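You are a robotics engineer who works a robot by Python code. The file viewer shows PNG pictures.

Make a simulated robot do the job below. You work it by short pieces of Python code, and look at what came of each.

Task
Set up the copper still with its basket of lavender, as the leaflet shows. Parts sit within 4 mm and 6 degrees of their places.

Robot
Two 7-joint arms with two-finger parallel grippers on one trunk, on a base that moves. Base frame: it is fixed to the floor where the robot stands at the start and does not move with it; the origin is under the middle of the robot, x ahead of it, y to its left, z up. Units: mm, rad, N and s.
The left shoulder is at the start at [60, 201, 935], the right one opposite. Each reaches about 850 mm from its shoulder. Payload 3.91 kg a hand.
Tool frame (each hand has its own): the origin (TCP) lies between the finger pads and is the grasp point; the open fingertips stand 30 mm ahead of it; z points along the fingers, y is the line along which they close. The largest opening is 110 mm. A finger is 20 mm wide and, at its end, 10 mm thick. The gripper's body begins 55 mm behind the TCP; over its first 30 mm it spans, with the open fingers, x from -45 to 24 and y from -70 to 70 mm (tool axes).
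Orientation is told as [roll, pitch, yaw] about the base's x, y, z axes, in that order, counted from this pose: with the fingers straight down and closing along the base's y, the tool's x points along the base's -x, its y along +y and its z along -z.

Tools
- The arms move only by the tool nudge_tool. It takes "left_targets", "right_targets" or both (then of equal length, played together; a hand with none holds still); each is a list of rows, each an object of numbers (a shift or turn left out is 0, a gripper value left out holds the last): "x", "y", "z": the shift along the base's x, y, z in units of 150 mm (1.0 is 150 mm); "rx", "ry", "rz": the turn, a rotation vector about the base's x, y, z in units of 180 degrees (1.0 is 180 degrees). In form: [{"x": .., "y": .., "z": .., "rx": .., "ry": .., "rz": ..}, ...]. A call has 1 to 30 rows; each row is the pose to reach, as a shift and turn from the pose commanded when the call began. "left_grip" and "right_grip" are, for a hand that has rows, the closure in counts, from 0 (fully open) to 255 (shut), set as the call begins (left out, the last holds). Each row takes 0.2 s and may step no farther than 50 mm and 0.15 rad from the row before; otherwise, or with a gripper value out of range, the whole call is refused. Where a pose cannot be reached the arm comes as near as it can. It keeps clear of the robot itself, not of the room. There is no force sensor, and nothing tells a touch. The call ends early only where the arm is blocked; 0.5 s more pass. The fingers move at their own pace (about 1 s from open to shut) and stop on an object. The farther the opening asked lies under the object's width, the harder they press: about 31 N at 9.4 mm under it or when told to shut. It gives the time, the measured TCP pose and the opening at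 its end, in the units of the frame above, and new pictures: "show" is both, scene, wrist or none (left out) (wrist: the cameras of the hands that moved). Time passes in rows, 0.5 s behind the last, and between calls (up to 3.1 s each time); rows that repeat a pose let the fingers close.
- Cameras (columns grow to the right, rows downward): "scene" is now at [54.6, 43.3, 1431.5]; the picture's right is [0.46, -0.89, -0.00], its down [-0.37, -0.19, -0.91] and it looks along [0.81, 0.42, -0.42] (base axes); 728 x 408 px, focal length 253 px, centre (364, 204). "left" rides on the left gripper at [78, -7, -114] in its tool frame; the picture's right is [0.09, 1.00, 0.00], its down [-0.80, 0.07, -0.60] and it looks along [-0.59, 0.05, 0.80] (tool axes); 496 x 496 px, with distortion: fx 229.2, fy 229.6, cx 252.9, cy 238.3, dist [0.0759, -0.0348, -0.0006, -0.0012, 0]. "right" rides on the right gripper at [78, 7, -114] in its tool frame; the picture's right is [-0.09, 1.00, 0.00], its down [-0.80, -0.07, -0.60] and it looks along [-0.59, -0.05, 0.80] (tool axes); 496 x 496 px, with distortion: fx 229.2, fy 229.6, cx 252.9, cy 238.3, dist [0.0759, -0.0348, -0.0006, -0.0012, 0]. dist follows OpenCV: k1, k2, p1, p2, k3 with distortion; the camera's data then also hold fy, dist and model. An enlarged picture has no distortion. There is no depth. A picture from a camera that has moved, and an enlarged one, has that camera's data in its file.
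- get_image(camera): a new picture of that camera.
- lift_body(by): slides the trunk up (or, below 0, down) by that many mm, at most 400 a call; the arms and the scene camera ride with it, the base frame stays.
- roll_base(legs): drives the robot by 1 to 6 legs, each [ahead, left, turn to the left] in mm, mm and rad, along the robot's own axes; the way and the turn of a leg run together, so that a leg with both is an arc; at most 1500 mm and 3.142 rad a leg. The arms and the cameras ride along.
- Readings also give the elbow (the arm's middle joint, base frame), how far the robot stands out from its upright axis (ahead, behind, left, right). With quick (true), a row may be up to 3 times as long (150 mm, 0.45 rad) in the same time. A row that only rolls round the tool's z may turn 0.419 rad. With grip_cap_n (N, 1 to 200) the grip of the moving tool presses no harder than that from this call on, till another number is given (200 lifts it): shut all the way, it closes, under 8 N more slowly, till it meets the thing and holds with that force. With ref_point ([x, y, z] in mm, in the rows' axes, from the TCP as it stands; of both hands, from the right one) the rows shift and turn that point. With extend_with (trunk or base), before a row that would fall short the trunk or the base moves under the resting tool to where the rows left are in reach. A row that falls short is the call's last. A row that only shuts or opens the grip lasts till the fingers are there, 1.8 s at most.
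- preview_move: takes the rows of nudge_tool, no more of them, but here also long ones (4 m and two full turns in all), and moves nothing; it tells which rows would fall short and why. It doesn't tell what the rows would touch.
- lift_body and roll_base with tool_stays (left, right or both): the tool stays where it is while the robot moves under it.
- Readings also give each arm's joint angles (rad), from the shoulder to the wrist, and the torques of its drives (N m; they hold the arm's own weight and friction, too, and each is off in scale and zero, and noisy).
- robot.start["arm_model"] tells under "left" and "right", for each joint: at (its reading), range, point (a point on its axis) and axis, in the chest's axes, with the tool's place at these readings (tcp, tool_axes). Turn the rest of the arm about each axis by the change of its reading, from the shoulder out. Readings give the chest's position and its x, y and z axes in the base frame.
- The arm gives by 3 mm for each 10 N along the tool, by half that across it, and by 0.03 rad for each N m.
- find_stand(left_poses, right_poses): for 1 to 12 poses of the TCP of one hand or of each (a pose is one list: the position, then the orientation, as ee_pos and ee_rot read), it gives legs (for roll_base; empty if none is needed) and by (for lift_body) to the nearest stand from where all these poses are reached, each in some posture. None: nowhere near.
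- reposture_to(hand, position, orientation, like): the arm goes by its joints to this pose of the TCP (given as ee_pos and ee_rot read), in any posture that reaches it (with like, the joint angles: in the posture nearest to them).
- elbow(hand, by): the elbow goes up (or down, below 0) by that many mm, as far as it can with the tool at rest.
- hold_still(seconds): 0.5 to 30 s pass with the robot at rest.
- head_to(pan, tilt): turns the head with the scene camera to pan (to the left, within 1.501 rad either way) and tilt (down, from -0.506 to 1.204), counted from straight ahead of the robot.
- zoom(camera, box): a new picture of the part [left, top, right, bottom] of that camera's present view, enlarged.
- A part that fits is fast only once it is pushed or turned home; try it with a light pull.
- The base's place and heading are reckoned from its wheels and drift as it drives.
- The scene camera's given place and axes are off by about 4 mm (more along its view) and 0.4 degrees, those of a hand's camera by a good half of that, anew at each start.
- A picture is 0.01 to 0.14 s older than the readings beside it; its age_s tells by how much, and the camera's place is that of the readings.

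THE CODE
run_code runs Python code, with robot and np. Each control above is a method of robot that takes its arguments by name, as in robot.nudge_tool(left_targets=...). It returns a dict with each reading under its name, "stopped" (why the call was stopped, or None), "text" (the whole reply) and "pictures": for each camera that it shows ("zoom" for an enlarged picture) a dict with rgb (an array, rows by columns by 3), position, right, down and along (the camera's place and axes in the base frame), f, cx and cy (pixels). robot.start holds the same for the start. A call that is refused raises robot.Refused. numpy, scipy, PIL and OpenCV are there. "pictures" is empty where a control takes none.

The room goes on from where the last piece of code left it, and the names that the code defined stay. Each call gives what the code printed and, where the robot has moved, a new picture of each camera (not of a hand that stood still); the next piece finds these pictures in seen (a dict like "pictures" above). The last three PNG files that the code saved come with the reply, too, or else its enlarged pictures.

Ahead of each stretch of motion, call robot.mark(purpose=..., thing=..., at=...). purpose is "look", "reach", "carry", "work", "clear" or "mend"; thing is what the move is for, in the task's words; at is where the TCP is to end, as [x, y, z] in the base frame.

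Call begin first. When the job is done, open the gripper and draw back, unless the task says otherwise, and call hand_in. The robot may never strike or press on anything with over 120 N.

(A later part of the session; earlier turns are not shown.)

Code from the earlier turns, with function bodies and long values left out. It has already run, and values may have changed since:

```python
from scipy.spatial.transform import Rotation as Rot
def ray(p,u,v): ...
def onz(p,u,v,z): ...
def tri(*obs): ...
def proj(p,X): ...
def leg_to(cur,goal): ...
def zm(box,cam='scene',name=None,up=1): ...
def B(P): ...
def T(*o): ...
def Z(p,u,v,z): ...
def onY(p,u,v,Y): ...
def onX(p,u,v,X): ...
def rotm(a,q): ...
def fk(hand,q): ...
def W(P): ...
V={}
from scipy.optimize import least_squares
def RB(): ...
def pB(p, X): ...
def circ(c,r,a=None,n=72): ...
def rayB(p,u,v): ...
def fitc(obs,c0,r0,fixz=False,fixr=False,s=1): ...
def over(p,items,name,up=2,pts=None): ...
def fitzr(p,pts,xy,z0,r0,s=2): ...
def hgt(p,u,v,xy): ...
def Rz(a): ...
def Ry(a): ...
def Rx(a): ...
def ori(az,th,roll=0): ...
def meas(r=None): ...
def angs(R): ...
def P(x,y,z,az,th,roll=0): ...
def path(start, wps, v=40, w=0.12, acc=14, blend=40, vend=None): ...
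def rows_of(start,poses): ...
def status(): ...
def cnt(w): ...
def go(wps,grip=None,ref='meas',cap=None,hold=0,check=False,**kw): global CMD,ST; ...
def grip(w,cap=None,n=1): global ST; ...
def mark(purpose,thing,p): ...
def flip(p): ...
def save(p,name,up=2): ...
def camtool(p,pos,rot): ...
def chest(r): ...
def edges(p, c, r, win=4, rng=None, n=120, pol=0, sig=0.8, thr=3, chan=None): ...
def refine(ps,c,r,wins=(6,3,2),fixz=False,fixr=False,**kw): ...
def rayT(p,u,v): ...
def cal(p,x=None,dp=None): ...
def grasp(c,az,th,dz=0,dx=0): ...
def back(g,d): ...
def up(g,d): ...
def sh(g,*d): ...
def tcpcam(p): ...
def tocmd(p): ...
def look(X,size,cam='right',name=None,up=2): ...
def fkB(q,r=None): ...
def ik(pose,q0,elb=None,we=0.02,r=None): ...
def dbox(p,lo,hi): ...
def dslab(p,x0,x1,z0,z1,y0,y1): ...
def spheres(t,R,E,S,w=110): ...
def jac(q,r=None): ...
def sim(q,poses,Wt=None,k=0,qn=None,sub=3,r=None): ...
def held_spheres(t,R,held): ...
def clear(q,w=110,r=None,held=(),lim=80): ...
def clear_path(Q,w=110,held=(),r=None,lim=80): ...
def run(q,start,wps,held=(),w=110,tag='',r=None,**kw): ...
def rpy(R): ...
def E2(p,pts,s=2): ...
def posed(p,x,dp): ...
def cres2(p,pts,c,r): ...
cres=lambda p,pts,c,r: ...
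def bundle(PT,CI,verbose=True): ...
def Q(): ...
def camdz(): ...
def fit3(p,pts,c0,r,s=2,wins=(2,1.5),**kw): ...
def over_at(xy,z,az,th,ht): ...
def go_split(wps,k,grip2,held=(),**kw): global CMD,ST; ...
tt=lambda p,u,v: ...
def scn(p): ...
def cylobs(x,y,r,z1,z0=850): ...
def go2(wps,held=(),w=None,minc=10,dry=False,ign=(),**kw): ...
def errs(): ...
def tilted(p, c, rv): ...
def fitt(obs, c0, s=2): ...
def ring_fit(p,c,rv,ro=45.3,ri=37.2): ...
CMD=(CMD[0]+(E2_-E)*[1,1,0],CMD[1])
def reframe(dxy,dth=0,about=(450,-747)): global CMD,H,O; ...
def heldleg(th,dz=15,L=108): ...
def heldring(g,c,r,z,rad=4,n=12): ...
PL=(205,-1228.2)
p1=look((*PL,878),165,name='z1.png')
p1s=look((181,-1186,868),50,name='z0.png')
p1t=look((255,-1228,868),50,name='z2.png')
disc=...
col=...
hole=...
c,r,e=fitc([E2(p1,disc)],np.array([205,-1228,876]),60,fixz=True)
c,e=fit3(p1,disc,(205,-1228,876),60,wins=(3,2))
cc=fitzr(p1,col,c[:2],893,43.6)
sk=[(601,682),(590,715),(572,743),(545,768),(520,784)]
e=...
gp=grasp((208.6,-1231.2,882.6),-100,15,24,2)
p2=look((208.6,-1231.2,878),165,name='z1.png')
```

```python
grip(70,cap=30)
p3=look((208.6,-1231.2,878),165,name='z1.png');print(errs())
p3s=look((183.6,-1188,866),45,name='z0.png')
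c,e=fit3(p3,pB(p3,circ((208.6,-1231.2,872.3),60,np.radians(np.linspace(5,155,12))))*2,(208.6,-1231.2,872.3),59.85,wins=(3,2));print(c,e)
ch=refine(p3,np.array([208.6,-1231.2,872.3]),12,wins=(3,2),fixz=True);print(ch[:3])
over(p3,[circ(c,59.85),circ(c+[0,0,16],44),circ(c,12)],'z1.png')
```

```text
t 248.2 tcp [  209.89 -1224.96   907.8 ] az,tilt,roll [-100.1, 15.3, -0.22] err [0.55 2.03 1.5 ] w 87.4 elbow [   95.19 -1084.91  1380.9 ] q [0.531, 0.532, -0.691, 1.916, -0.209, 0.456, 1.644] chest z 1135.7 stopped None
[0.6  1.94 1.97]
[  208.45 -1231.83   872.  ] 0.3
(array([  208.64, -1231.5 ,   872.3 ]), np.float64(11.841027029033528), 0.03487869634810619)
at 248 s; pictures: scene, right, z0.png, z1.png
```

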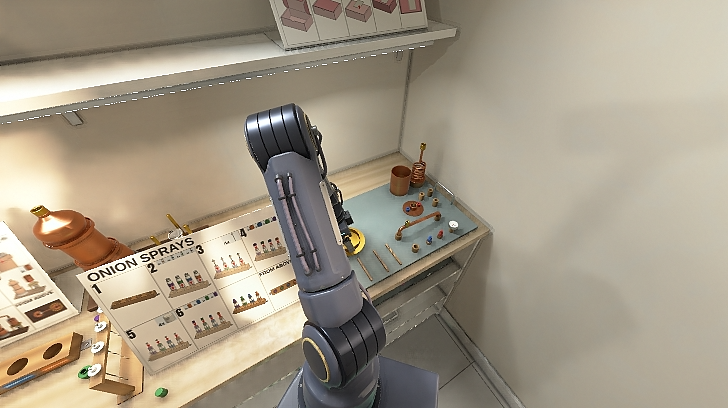

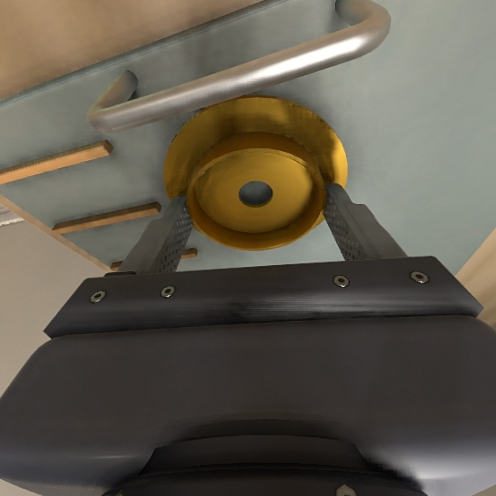

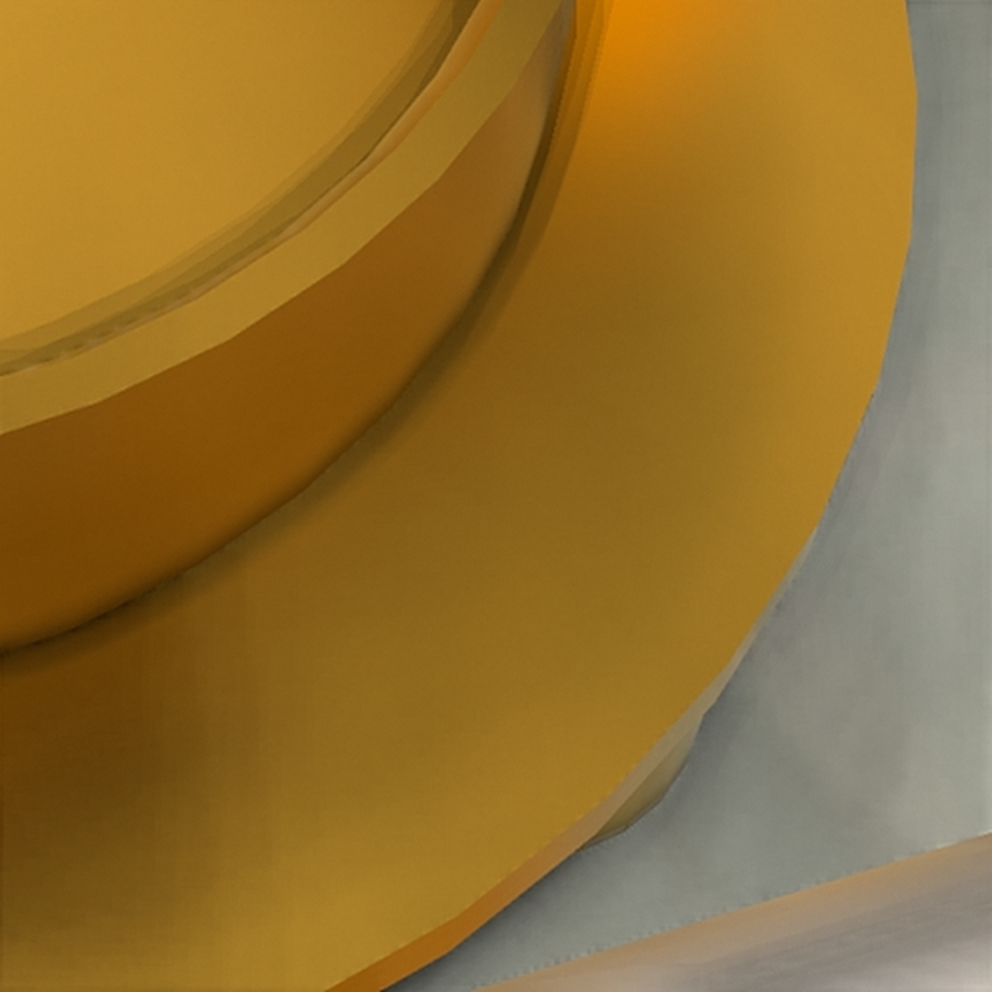

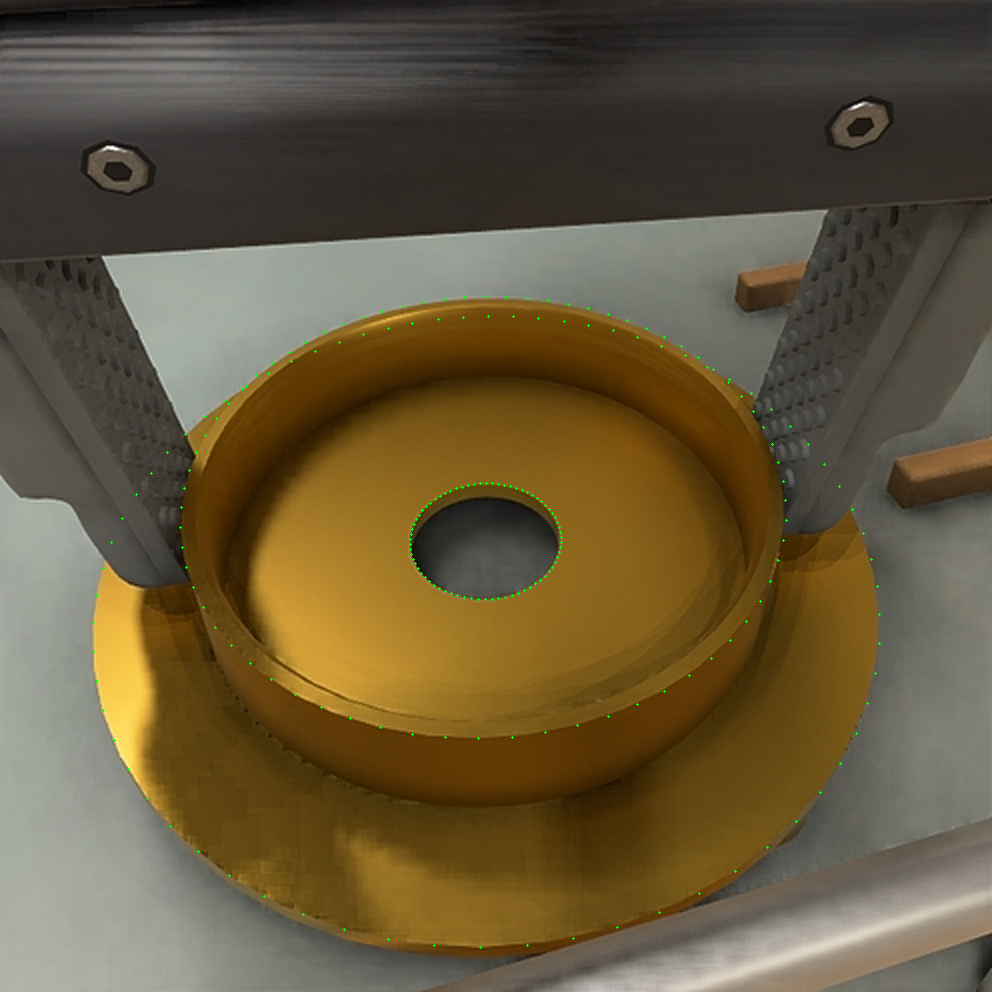

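```python
cP=np.array([208.5,-1231.7,872.1]);HT=CMD[1].T@(cP-CMD[0]);print(HT)
hd=heldring(CMD,cP,60,866,rad=5,n=16)
hv=over_at((451.8,-749.0),1025,20,15,HT)
mark('carry','brass plate',over_at((451.4,-747.5),998,20,15,HT))
go2([up(CMD,90),P(395,-1240,1050,-60,15),P(452,-960,1085,0,15),up(hv,32),hv],v=44,blend=[35,90,90,22],held=hd,ign=('handleL',),vend=8)
p4=look((451,-748,985),200,name='z1.png');print(errs())
p4r=look((426.5,-792,1000),60,name='z0.png')
p4l=look((426.5,-705.5,1000),60,name='z2.png')
```

```text
[ 4.23 -0.01 34.27]
plan 26 q [ 0.16  1.   -0.1   0.61 -0.33  1.2   0.25] lim 3 0.55 dq 0.14 {'onion': (26, 45, 3), 'shelf': (36, 19, 18), 'stB': (19, 66, 25), 'stL': (18, 55, 25), 'stR': (18, 60, 25)}
t 253.8 tcp [ 445.39 -749.24 1059.  ] az,tilt,roll [19.97, 15.36, 0.33] err [-1.91  1.39 -0.2 ] w 87.3 elbow [ 136.03 -941.91 1296.  ] q [0.157, 0.984, -0.112, 0.635, -0.311, 1.189, 0.25] chest z 1135.5 stopped None
[-1.6   1.42  0.84]
at 254 s; pictures: scene, right, z1.png, z0.png, z2.png
```

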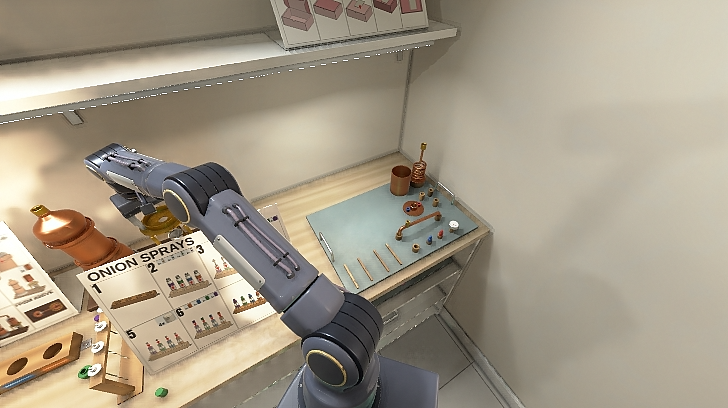

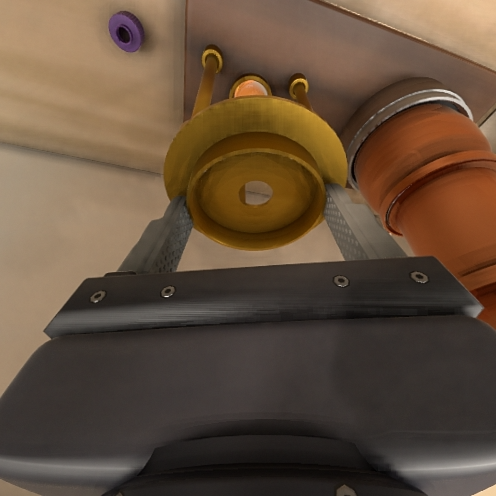

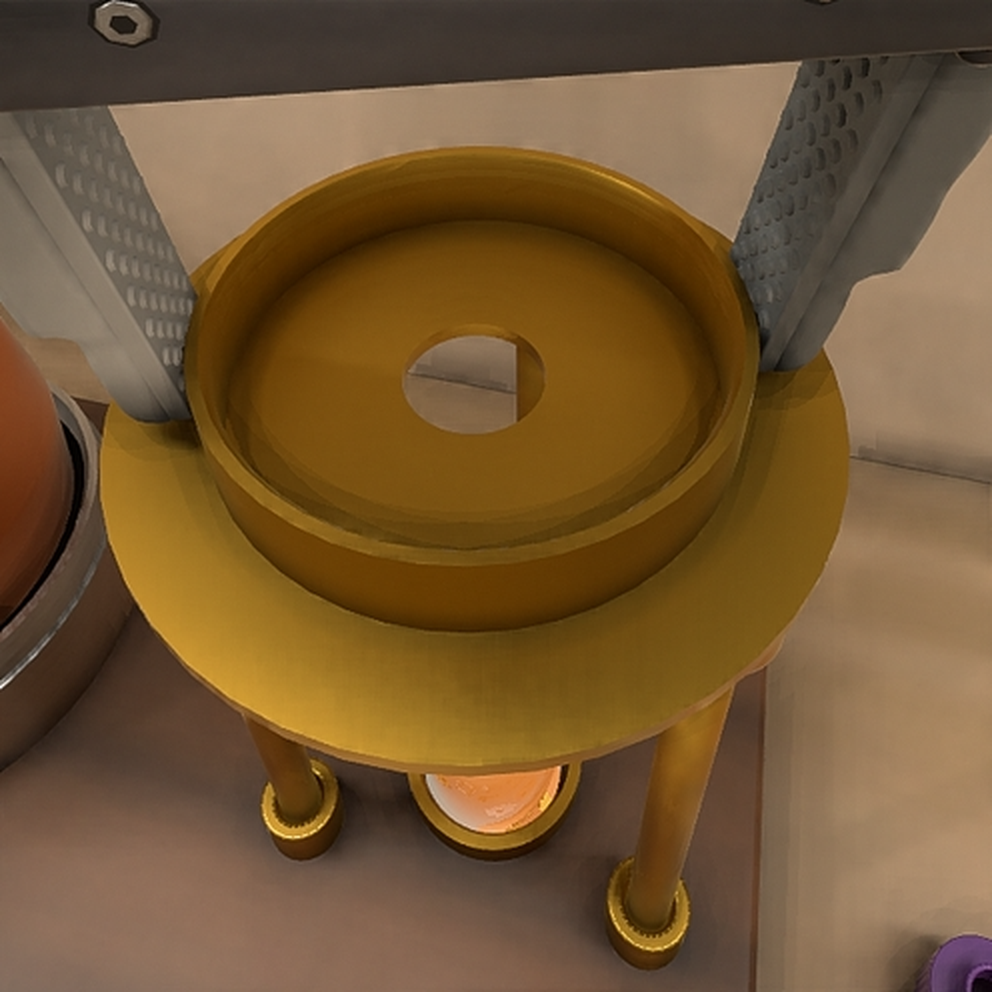

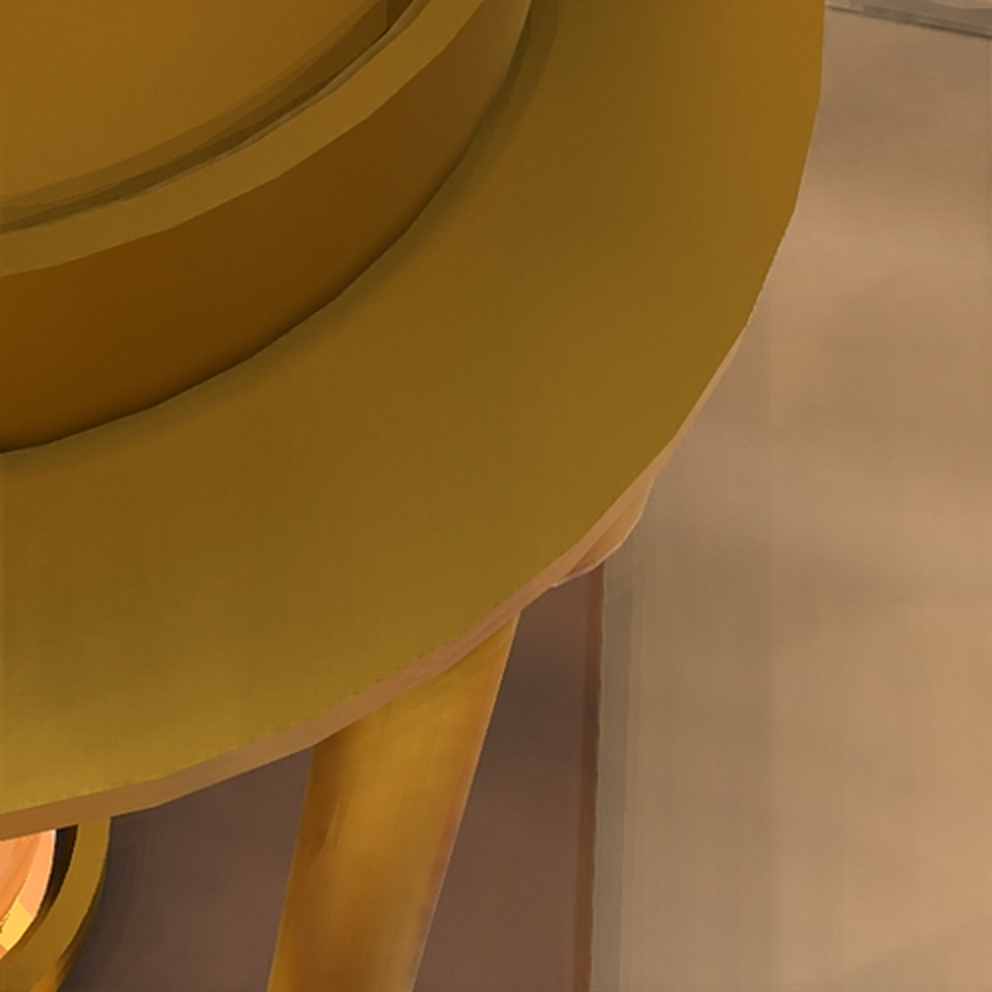

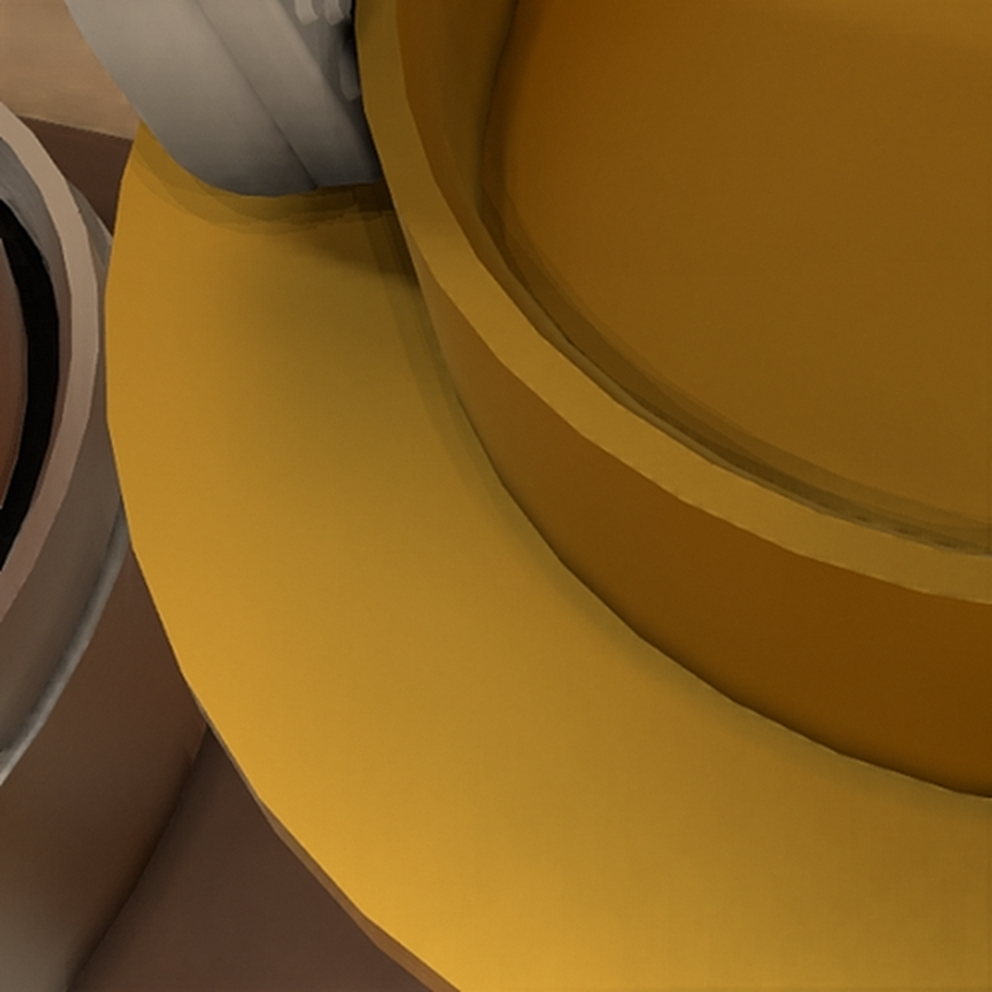

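```python
pa=look((426.5,-792,920),110,name='z0.png')
pb=look((438,-725,890),90,name='z2.png')
pc=look((451.8,-749,1025),40,name='z1.png')
```

```text
at 254 s; pictures: z0.png, z2.png, z1.png
```

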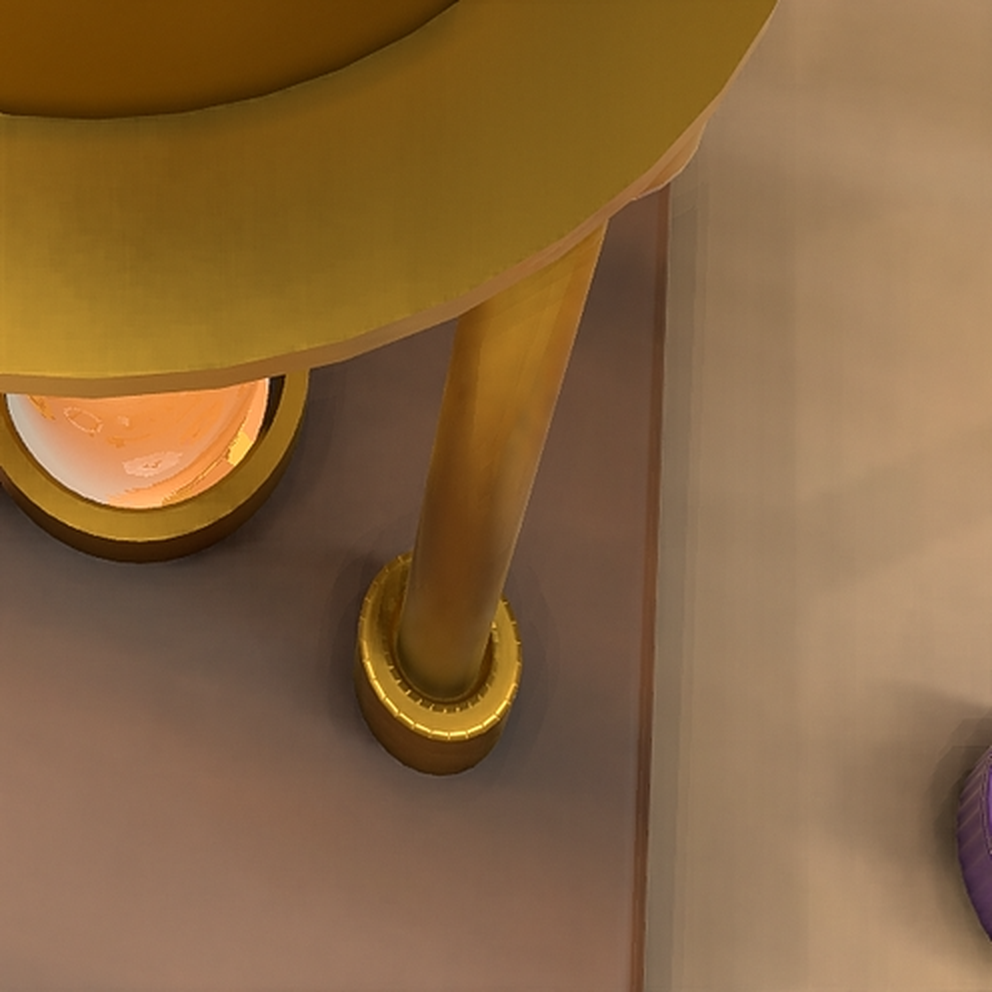

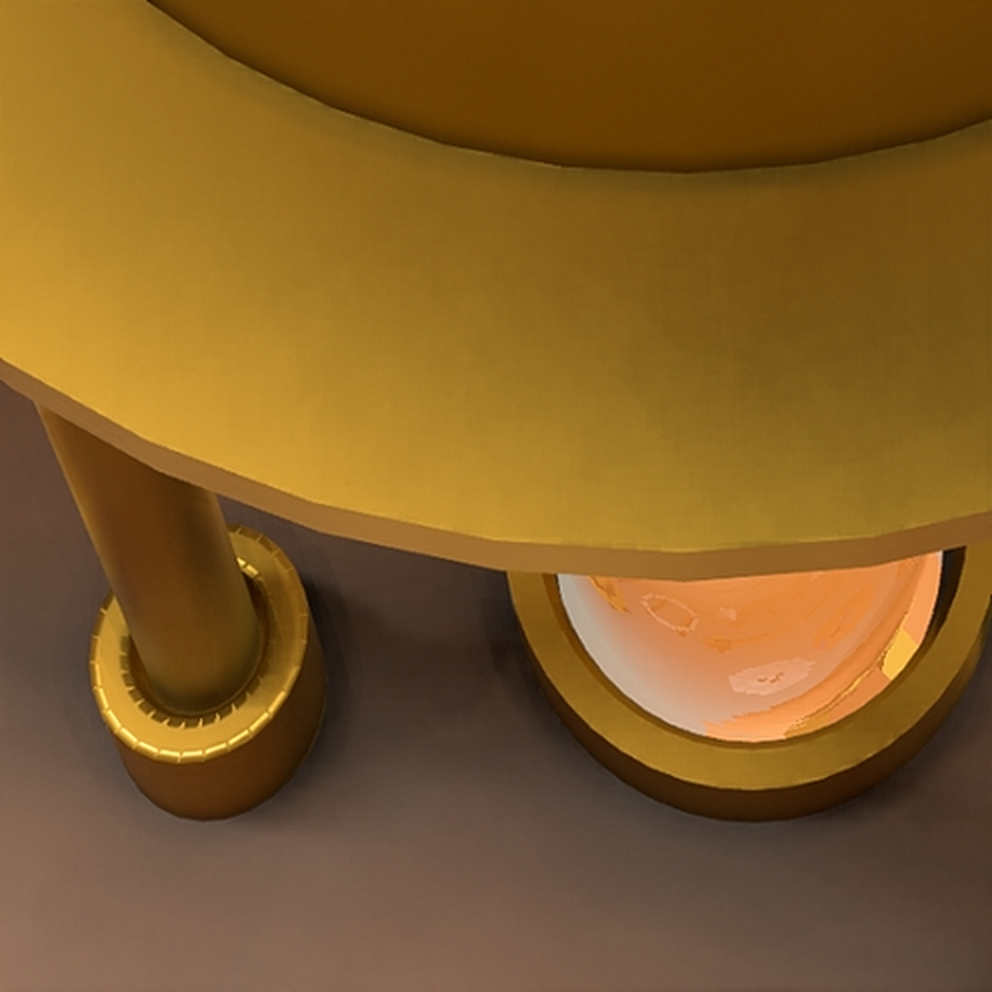

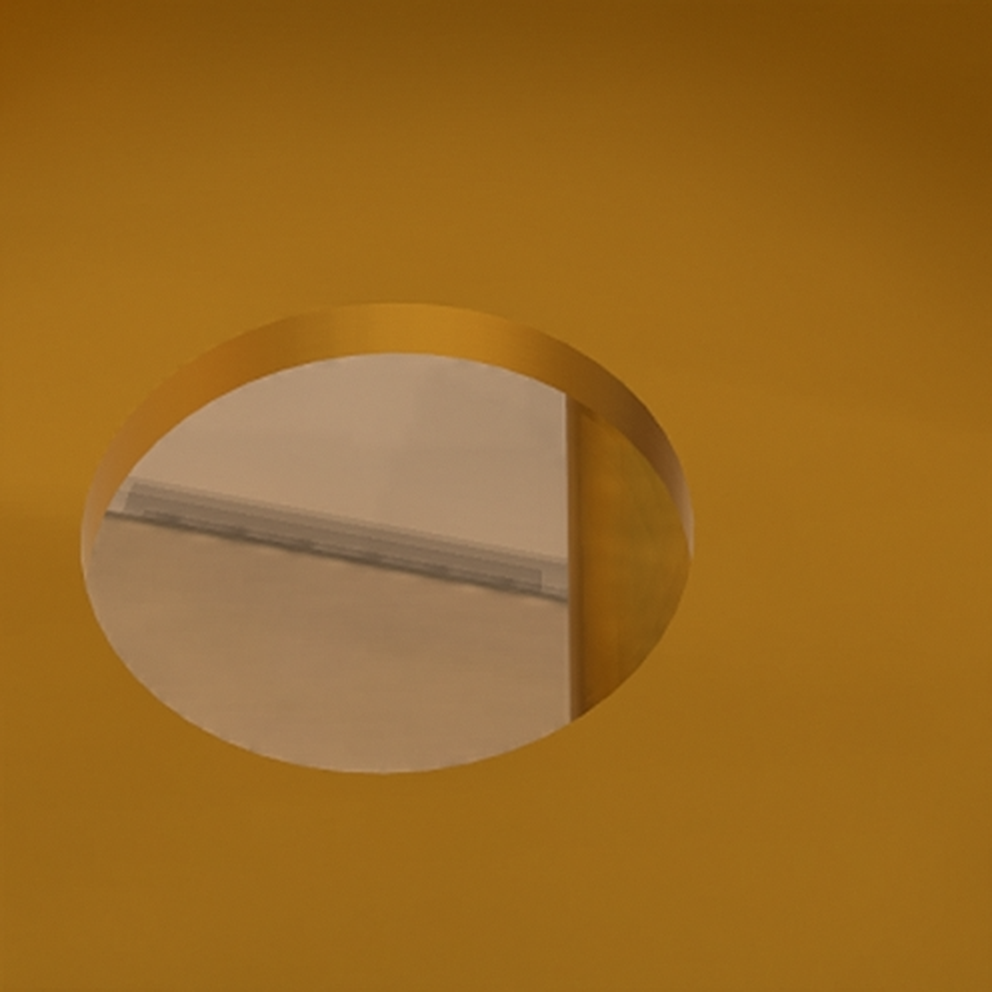

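```python
def linedist(p,u,v,a,n):
    o,d=rayB(p,u/2,v/2);m=np.cross(d,n);m/=np.linalg.norm(m);return abs((a-o)@m)
sR=[(359,640),(368,592),(385,566),(408,553),(503,595),(517,628),(523,665),(512,712),(485,735),(447,742),(405,730),(372,692)]
sL=[(90,665),(97,620),(110,592),(230,524),(270,536),(298,575),(309,630),(292,700),(250,748),(190,766),(135,755),(100,712)]
rg=[(506,572),(530,640),(580,712),(660,768),(750,790),(840,772),(920,716),(975,640)]
eR=[(pa,457,320),(pa,399,640),(pa,607,222),(pa,490,640),(p4r,315,745),(p4r,270,990),(p4r,520,610),(p4r,413,990)]
eL=[(pb,37,403),(pb,140,660),(pb,217,497),(pb,258,640)]
eB=[(pc,565,393),(pc,570,720)]
def model(x):
    Rm=Rot.from_rotvec([x[4],x[5],0]).as_matrix()@Rot.from_rotvec([0,0,x[3]]).as_matrix();n=Rm[:,2]
    S=[x[:3]+Rm@[50*np.cos(a),50*np.sin(a),0] for a in np.radians([0,120,240])];return S,n,Rm
Rerr=Rot.from_matrix(CMD[1]@meas()[1].T).as_rotvec();print('expected tilt',np.degrees(Rerr))
def f(x):
    S,n,Rm=model(x);r=[]
    for a,E in zip(S,(eB,eL,eR)):r+=[(linedist(p,u,v,a,n)-5)*1.0 for p,u,v in E]
    for p,pts,c,rr in((pa,sR,S[2],9.5),(pb,sL,S[1],9.5),(pb,rg,x[:3]-5*n,23.1)):
        r+=list(cres(tilted(p,c,x[4:6]),np.array(pts)/2,c,rr)*0.5)
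    r+=list((x[4:6]-Rerr[:2])/np.radians(0.3)*0.3)
    return np.array(r)
R_=least_squares(f,[452,-749,882.5,0,0,0],x_scale=[1,1,1,.01,.01,.01],loss='soft_l1',f_scale=.3);x=R_.x
S,n,Rm=model(x);print(x[:3],np.degrees(x[3:]),R_.fun[:14].round(2),np.abs(R_.fun[14:]).max())
tops=[s+n*112 for s in S];print(np.round(tops,2),np.mean(tops,0))
hole=[(81,550),(110,455),(180,375),(280,320),(390,302),(500,318),(600,372),(668,450),(694,535),(665,640),(590,712),(490,758),(385,773),(270,755),(170,700),(105,630)]
disc=[(100,485),(112,565),(150,630),(210,685),(300,735),(400,760),(490,763),(600,745),(700,700),(780,630),(830,545),(850,450),(838,380),(104,425)]
col=[(185,375),(205,275),(260,205),(350,162),(470,146),(590,162),(680,205),(735,265),(758,350),(735,450),(670,520),(570,558),(470,565),(360,552),(270,510),(205,445)]
c,n2,e,rv=fitt([(pc,hole,11.85,0),(p4,disc,59.85,0),(p4,col,43.9,16)],np.array([451.8,-749,1025]));print(c,n2,e)
sk=[(657,470),(642,512),(622,543),(590,570),(552,587)]
k,_,e=fitc([E2(p4r,sk)],np.array([427,-792,1014.3]),9.5,fixz=True,fixr=True);d=k-c;print(k,np.degrees(np.arctan2(d[1],d[0])),np.hypot(*d[:2]))
print([round(float(np.degrees(np.arctan2(*(Z(p4r,u/2,v/2,c[2])-c)[1::-1]))),1) for u,v in [(822,85),(795,210),(745,325),(675,435),(582,538),(460,632),(315,716),(165,778)]])
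```

```text
expected tilt [-0.43  0.22  0.03]
[ 452.29 -749.    884.06] [ 0.05 -0.27  0.22] [ 0.11  0.07 -0.15 -0.02  0.09 -0.44  0.01 -0.21  0.03  0.03 -0.05 -0.12  0.02 -0.03] 0.1883073538748999
[[ 502.73 -748.42  995.86]
 [ 427.69 -705.18  995.94]
 [ 427.77 -791.78  996.36]] [ 452.73 -748.46  996.05]
[ 451.92 -748.59 1024.85] [-0.   -0.02  1.  ] 0.38
[ 426.68 -791.61 1014.3 ] -120.40003918930034 49.87787726532047
[-97.2, -105.4, -112.9, -120.2, -127.4, -135.0, -142.7, -149.9]
at 254 s; pictures: none, as the robot has not moved
```

```python
print(n2.round(4),np.degrees(rv));camdz()
g=sh(CMD,0.6,0.1,-22.5)
go2([sh(CMD,0.6,0.1,-12),g],v=10,acc=6,vend=3,blend=2,ign=('stB','stL','stR'))
p5=look((451,-748,965),200,name='z1.png');print(errs());camdz()
p5r=look((427,-792,985),60,name='z0.png')
```

```text
[-0.   -0.02  1.  ] [ 1.02 -0.13]
cam-cmd [0.08 1.98 0.7 ] meas-cmd [-1.91  1.39 -0.2 ] fk-cmd [-2.97  0.89  2.02] tq [-9.44, -20.17, 0.94, -5.53, -0.03, -0.64, 0.08]
plan 5 q [ 0.17  1.02 -0.11  0.64 -0.31  1.16  0.25] lim 3 0.57 dq 0.03 {}
t 254.9 tcp [ 446.71 -749.67 1037.6 ] az,tilt,roll [19.97, 15.36, 0.33] err [-1.19  0.86  0.9 ] w 87.3 elbow [ 138.29 -938.58 1288.2 ] q [0.168, 1.005, -0.113, 0.66, -0.311, 1.141, 0.255] chest z 1135.5 stopped None
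[-1.33  1.19  1.94]
cam-cmd [-0.42  1.07  2.06] meas-cmd [-1.19  0.86  0.9 ] fk-cmd [-2.39  1.66  2.86] tq [-9.45, -20.27, 1.28, -5.09, -0.01, -0.74, 0.1]
at 255 s; pictures: scene, right, z1.png, z0.png
```

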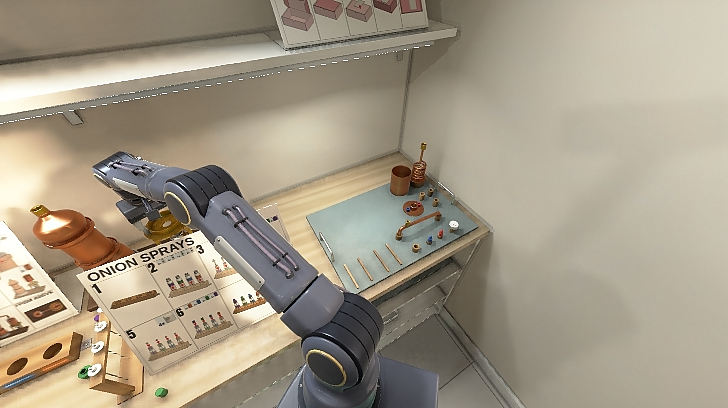

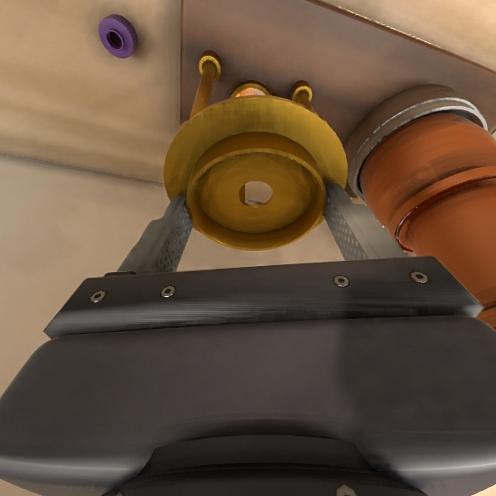

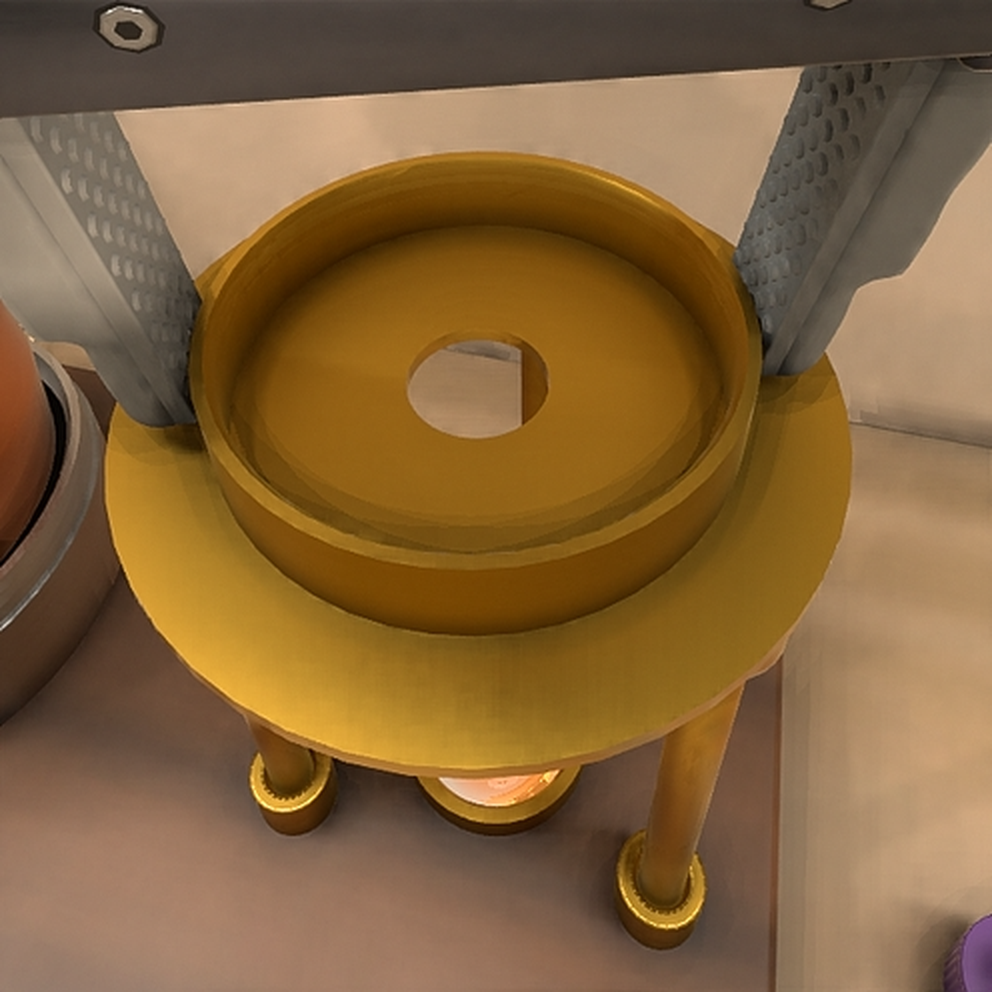

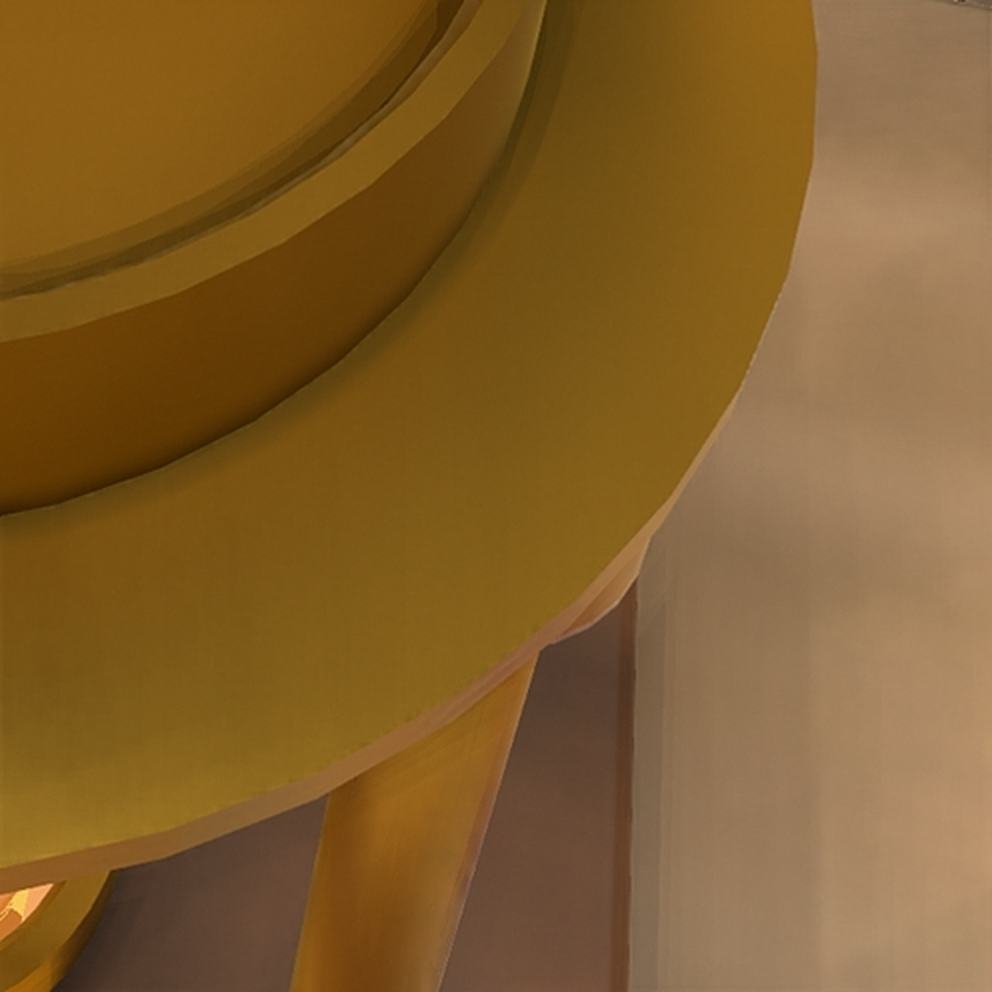

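```python
g=sh(CMD,0,0,-7)
go2([g],v=4,acc=3,vend=2,ign=('stB','stL','stR'))
p6=look((451,-748,965),200,name='z1.png');print(errs());camdz()
```

```text
plan 4 q [ 0.18  1.03 -0.11  0.65 -0.31  1.14  0.25] lim 3 0.6 dq 0.02 {}
t 256.2 tcp [ 446.32 -747.88 1033.3 ] az,tilt,roll [19.95, 15.41, 0.06] err [-1.57  2.65  3.6 ] w 87.3 elbow [ 138.23 -940.63 1288.4 ] q [0.168, 1.009, -0.117, 0.672, -0.312, 1.127, 0.258] chest z 1136.5 stopped None
[-1.64  2.2   4.48]
cam-cmd [-0.54  2.65  4.59] meas-cmd [-1.57  2.65  3.6 ] fk-cmd [-2.81  1.31  5.27] tq [-7.96, -17.02, 0.73, -4.44, 0.0, -0.46, 0.12]
at 256 s; pictures: scene, right, z1.png
```

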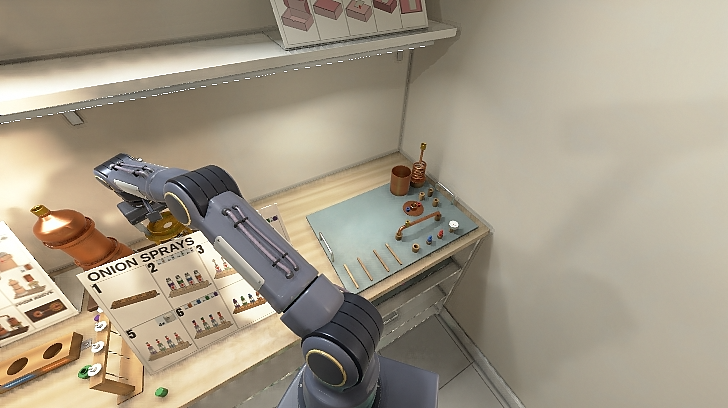

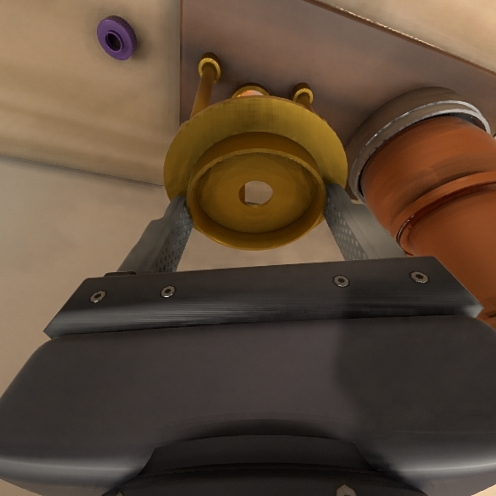

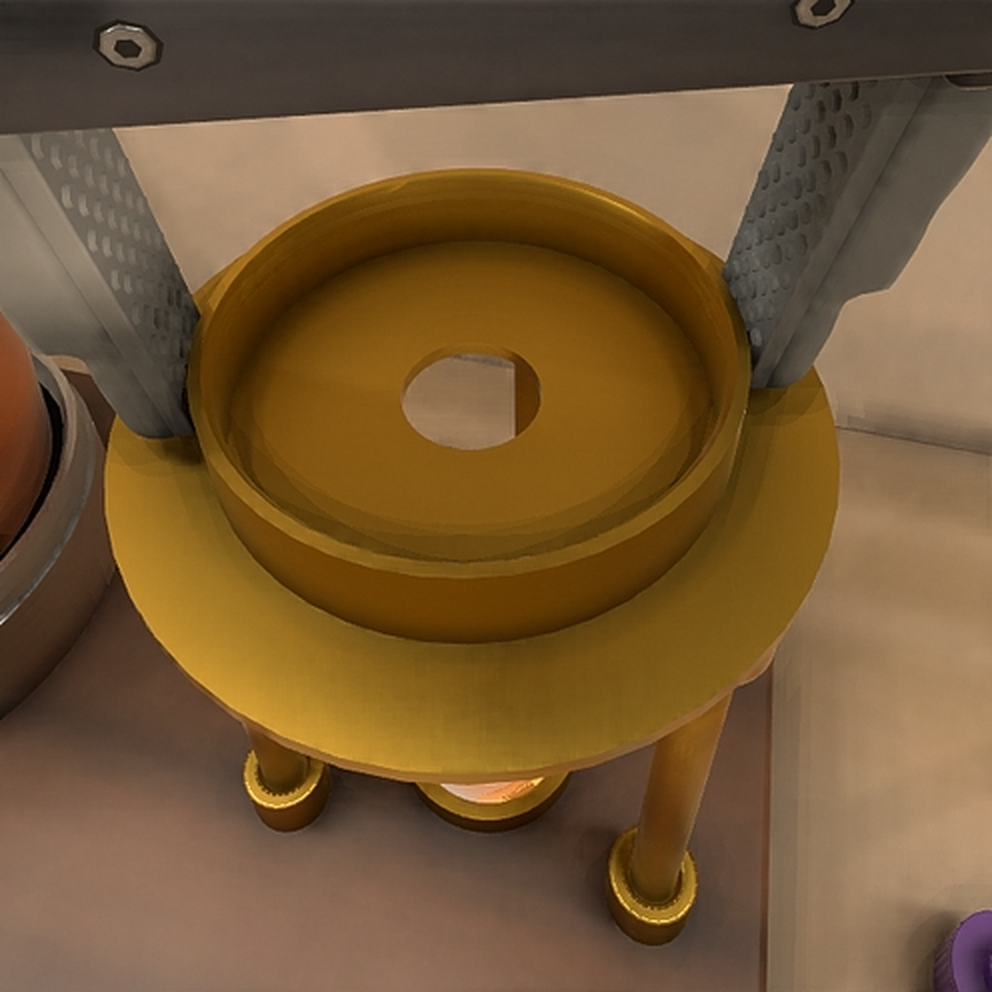

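```python
mark('clear','brass plate',up(CMD,50))
go([up(CMD,2.5)],ref='cmd',grip=102,hold=1)
p7=look((451,-748,965),200,name='z1.png');print(errs())
c,e=fit3(p7,pB(p7,circ((452.4,-749,998.5),60,np.radians(np.linspace(125,275,12))))*2,(452.4,-749,998.5),59.85,wins=(4,3,2));print(c,e)
ch=refine(p7,c,12,wins=(3,2),fixz=True);print(ch[:3])
over(p7,[circ(c,59.85),circ(c+[0,0,16],44),circ(c,12)],'z1.png')
V['plate7']=p7
s4=look((340,-1590,955),330,cam='scene',name='z0.png')
```

```text
t 256.7 tcp [ 448.63 -748.37 1030.5 ] az,tilt,roll [19.92, 15.3, -0.06] err [ 0.74  2.15 -1.7 ] w 101.3 elbow [ 137.2  -940.21 1287.8 ] q [0.168, 1.012, -0.119, 0.668, -0.314, 1.127, 0.258] chest z 1136.4 stopped None
[-0.61  1.98  0.37]
[ 451.9  -748.37  998.62] 0.24
(array([ 451.82, -748.46,  998.62]), np.float64(11.87693007753209), 0.19176583573748313)
at 257 s; pictures: scene, right, z1.png, z0.png
```

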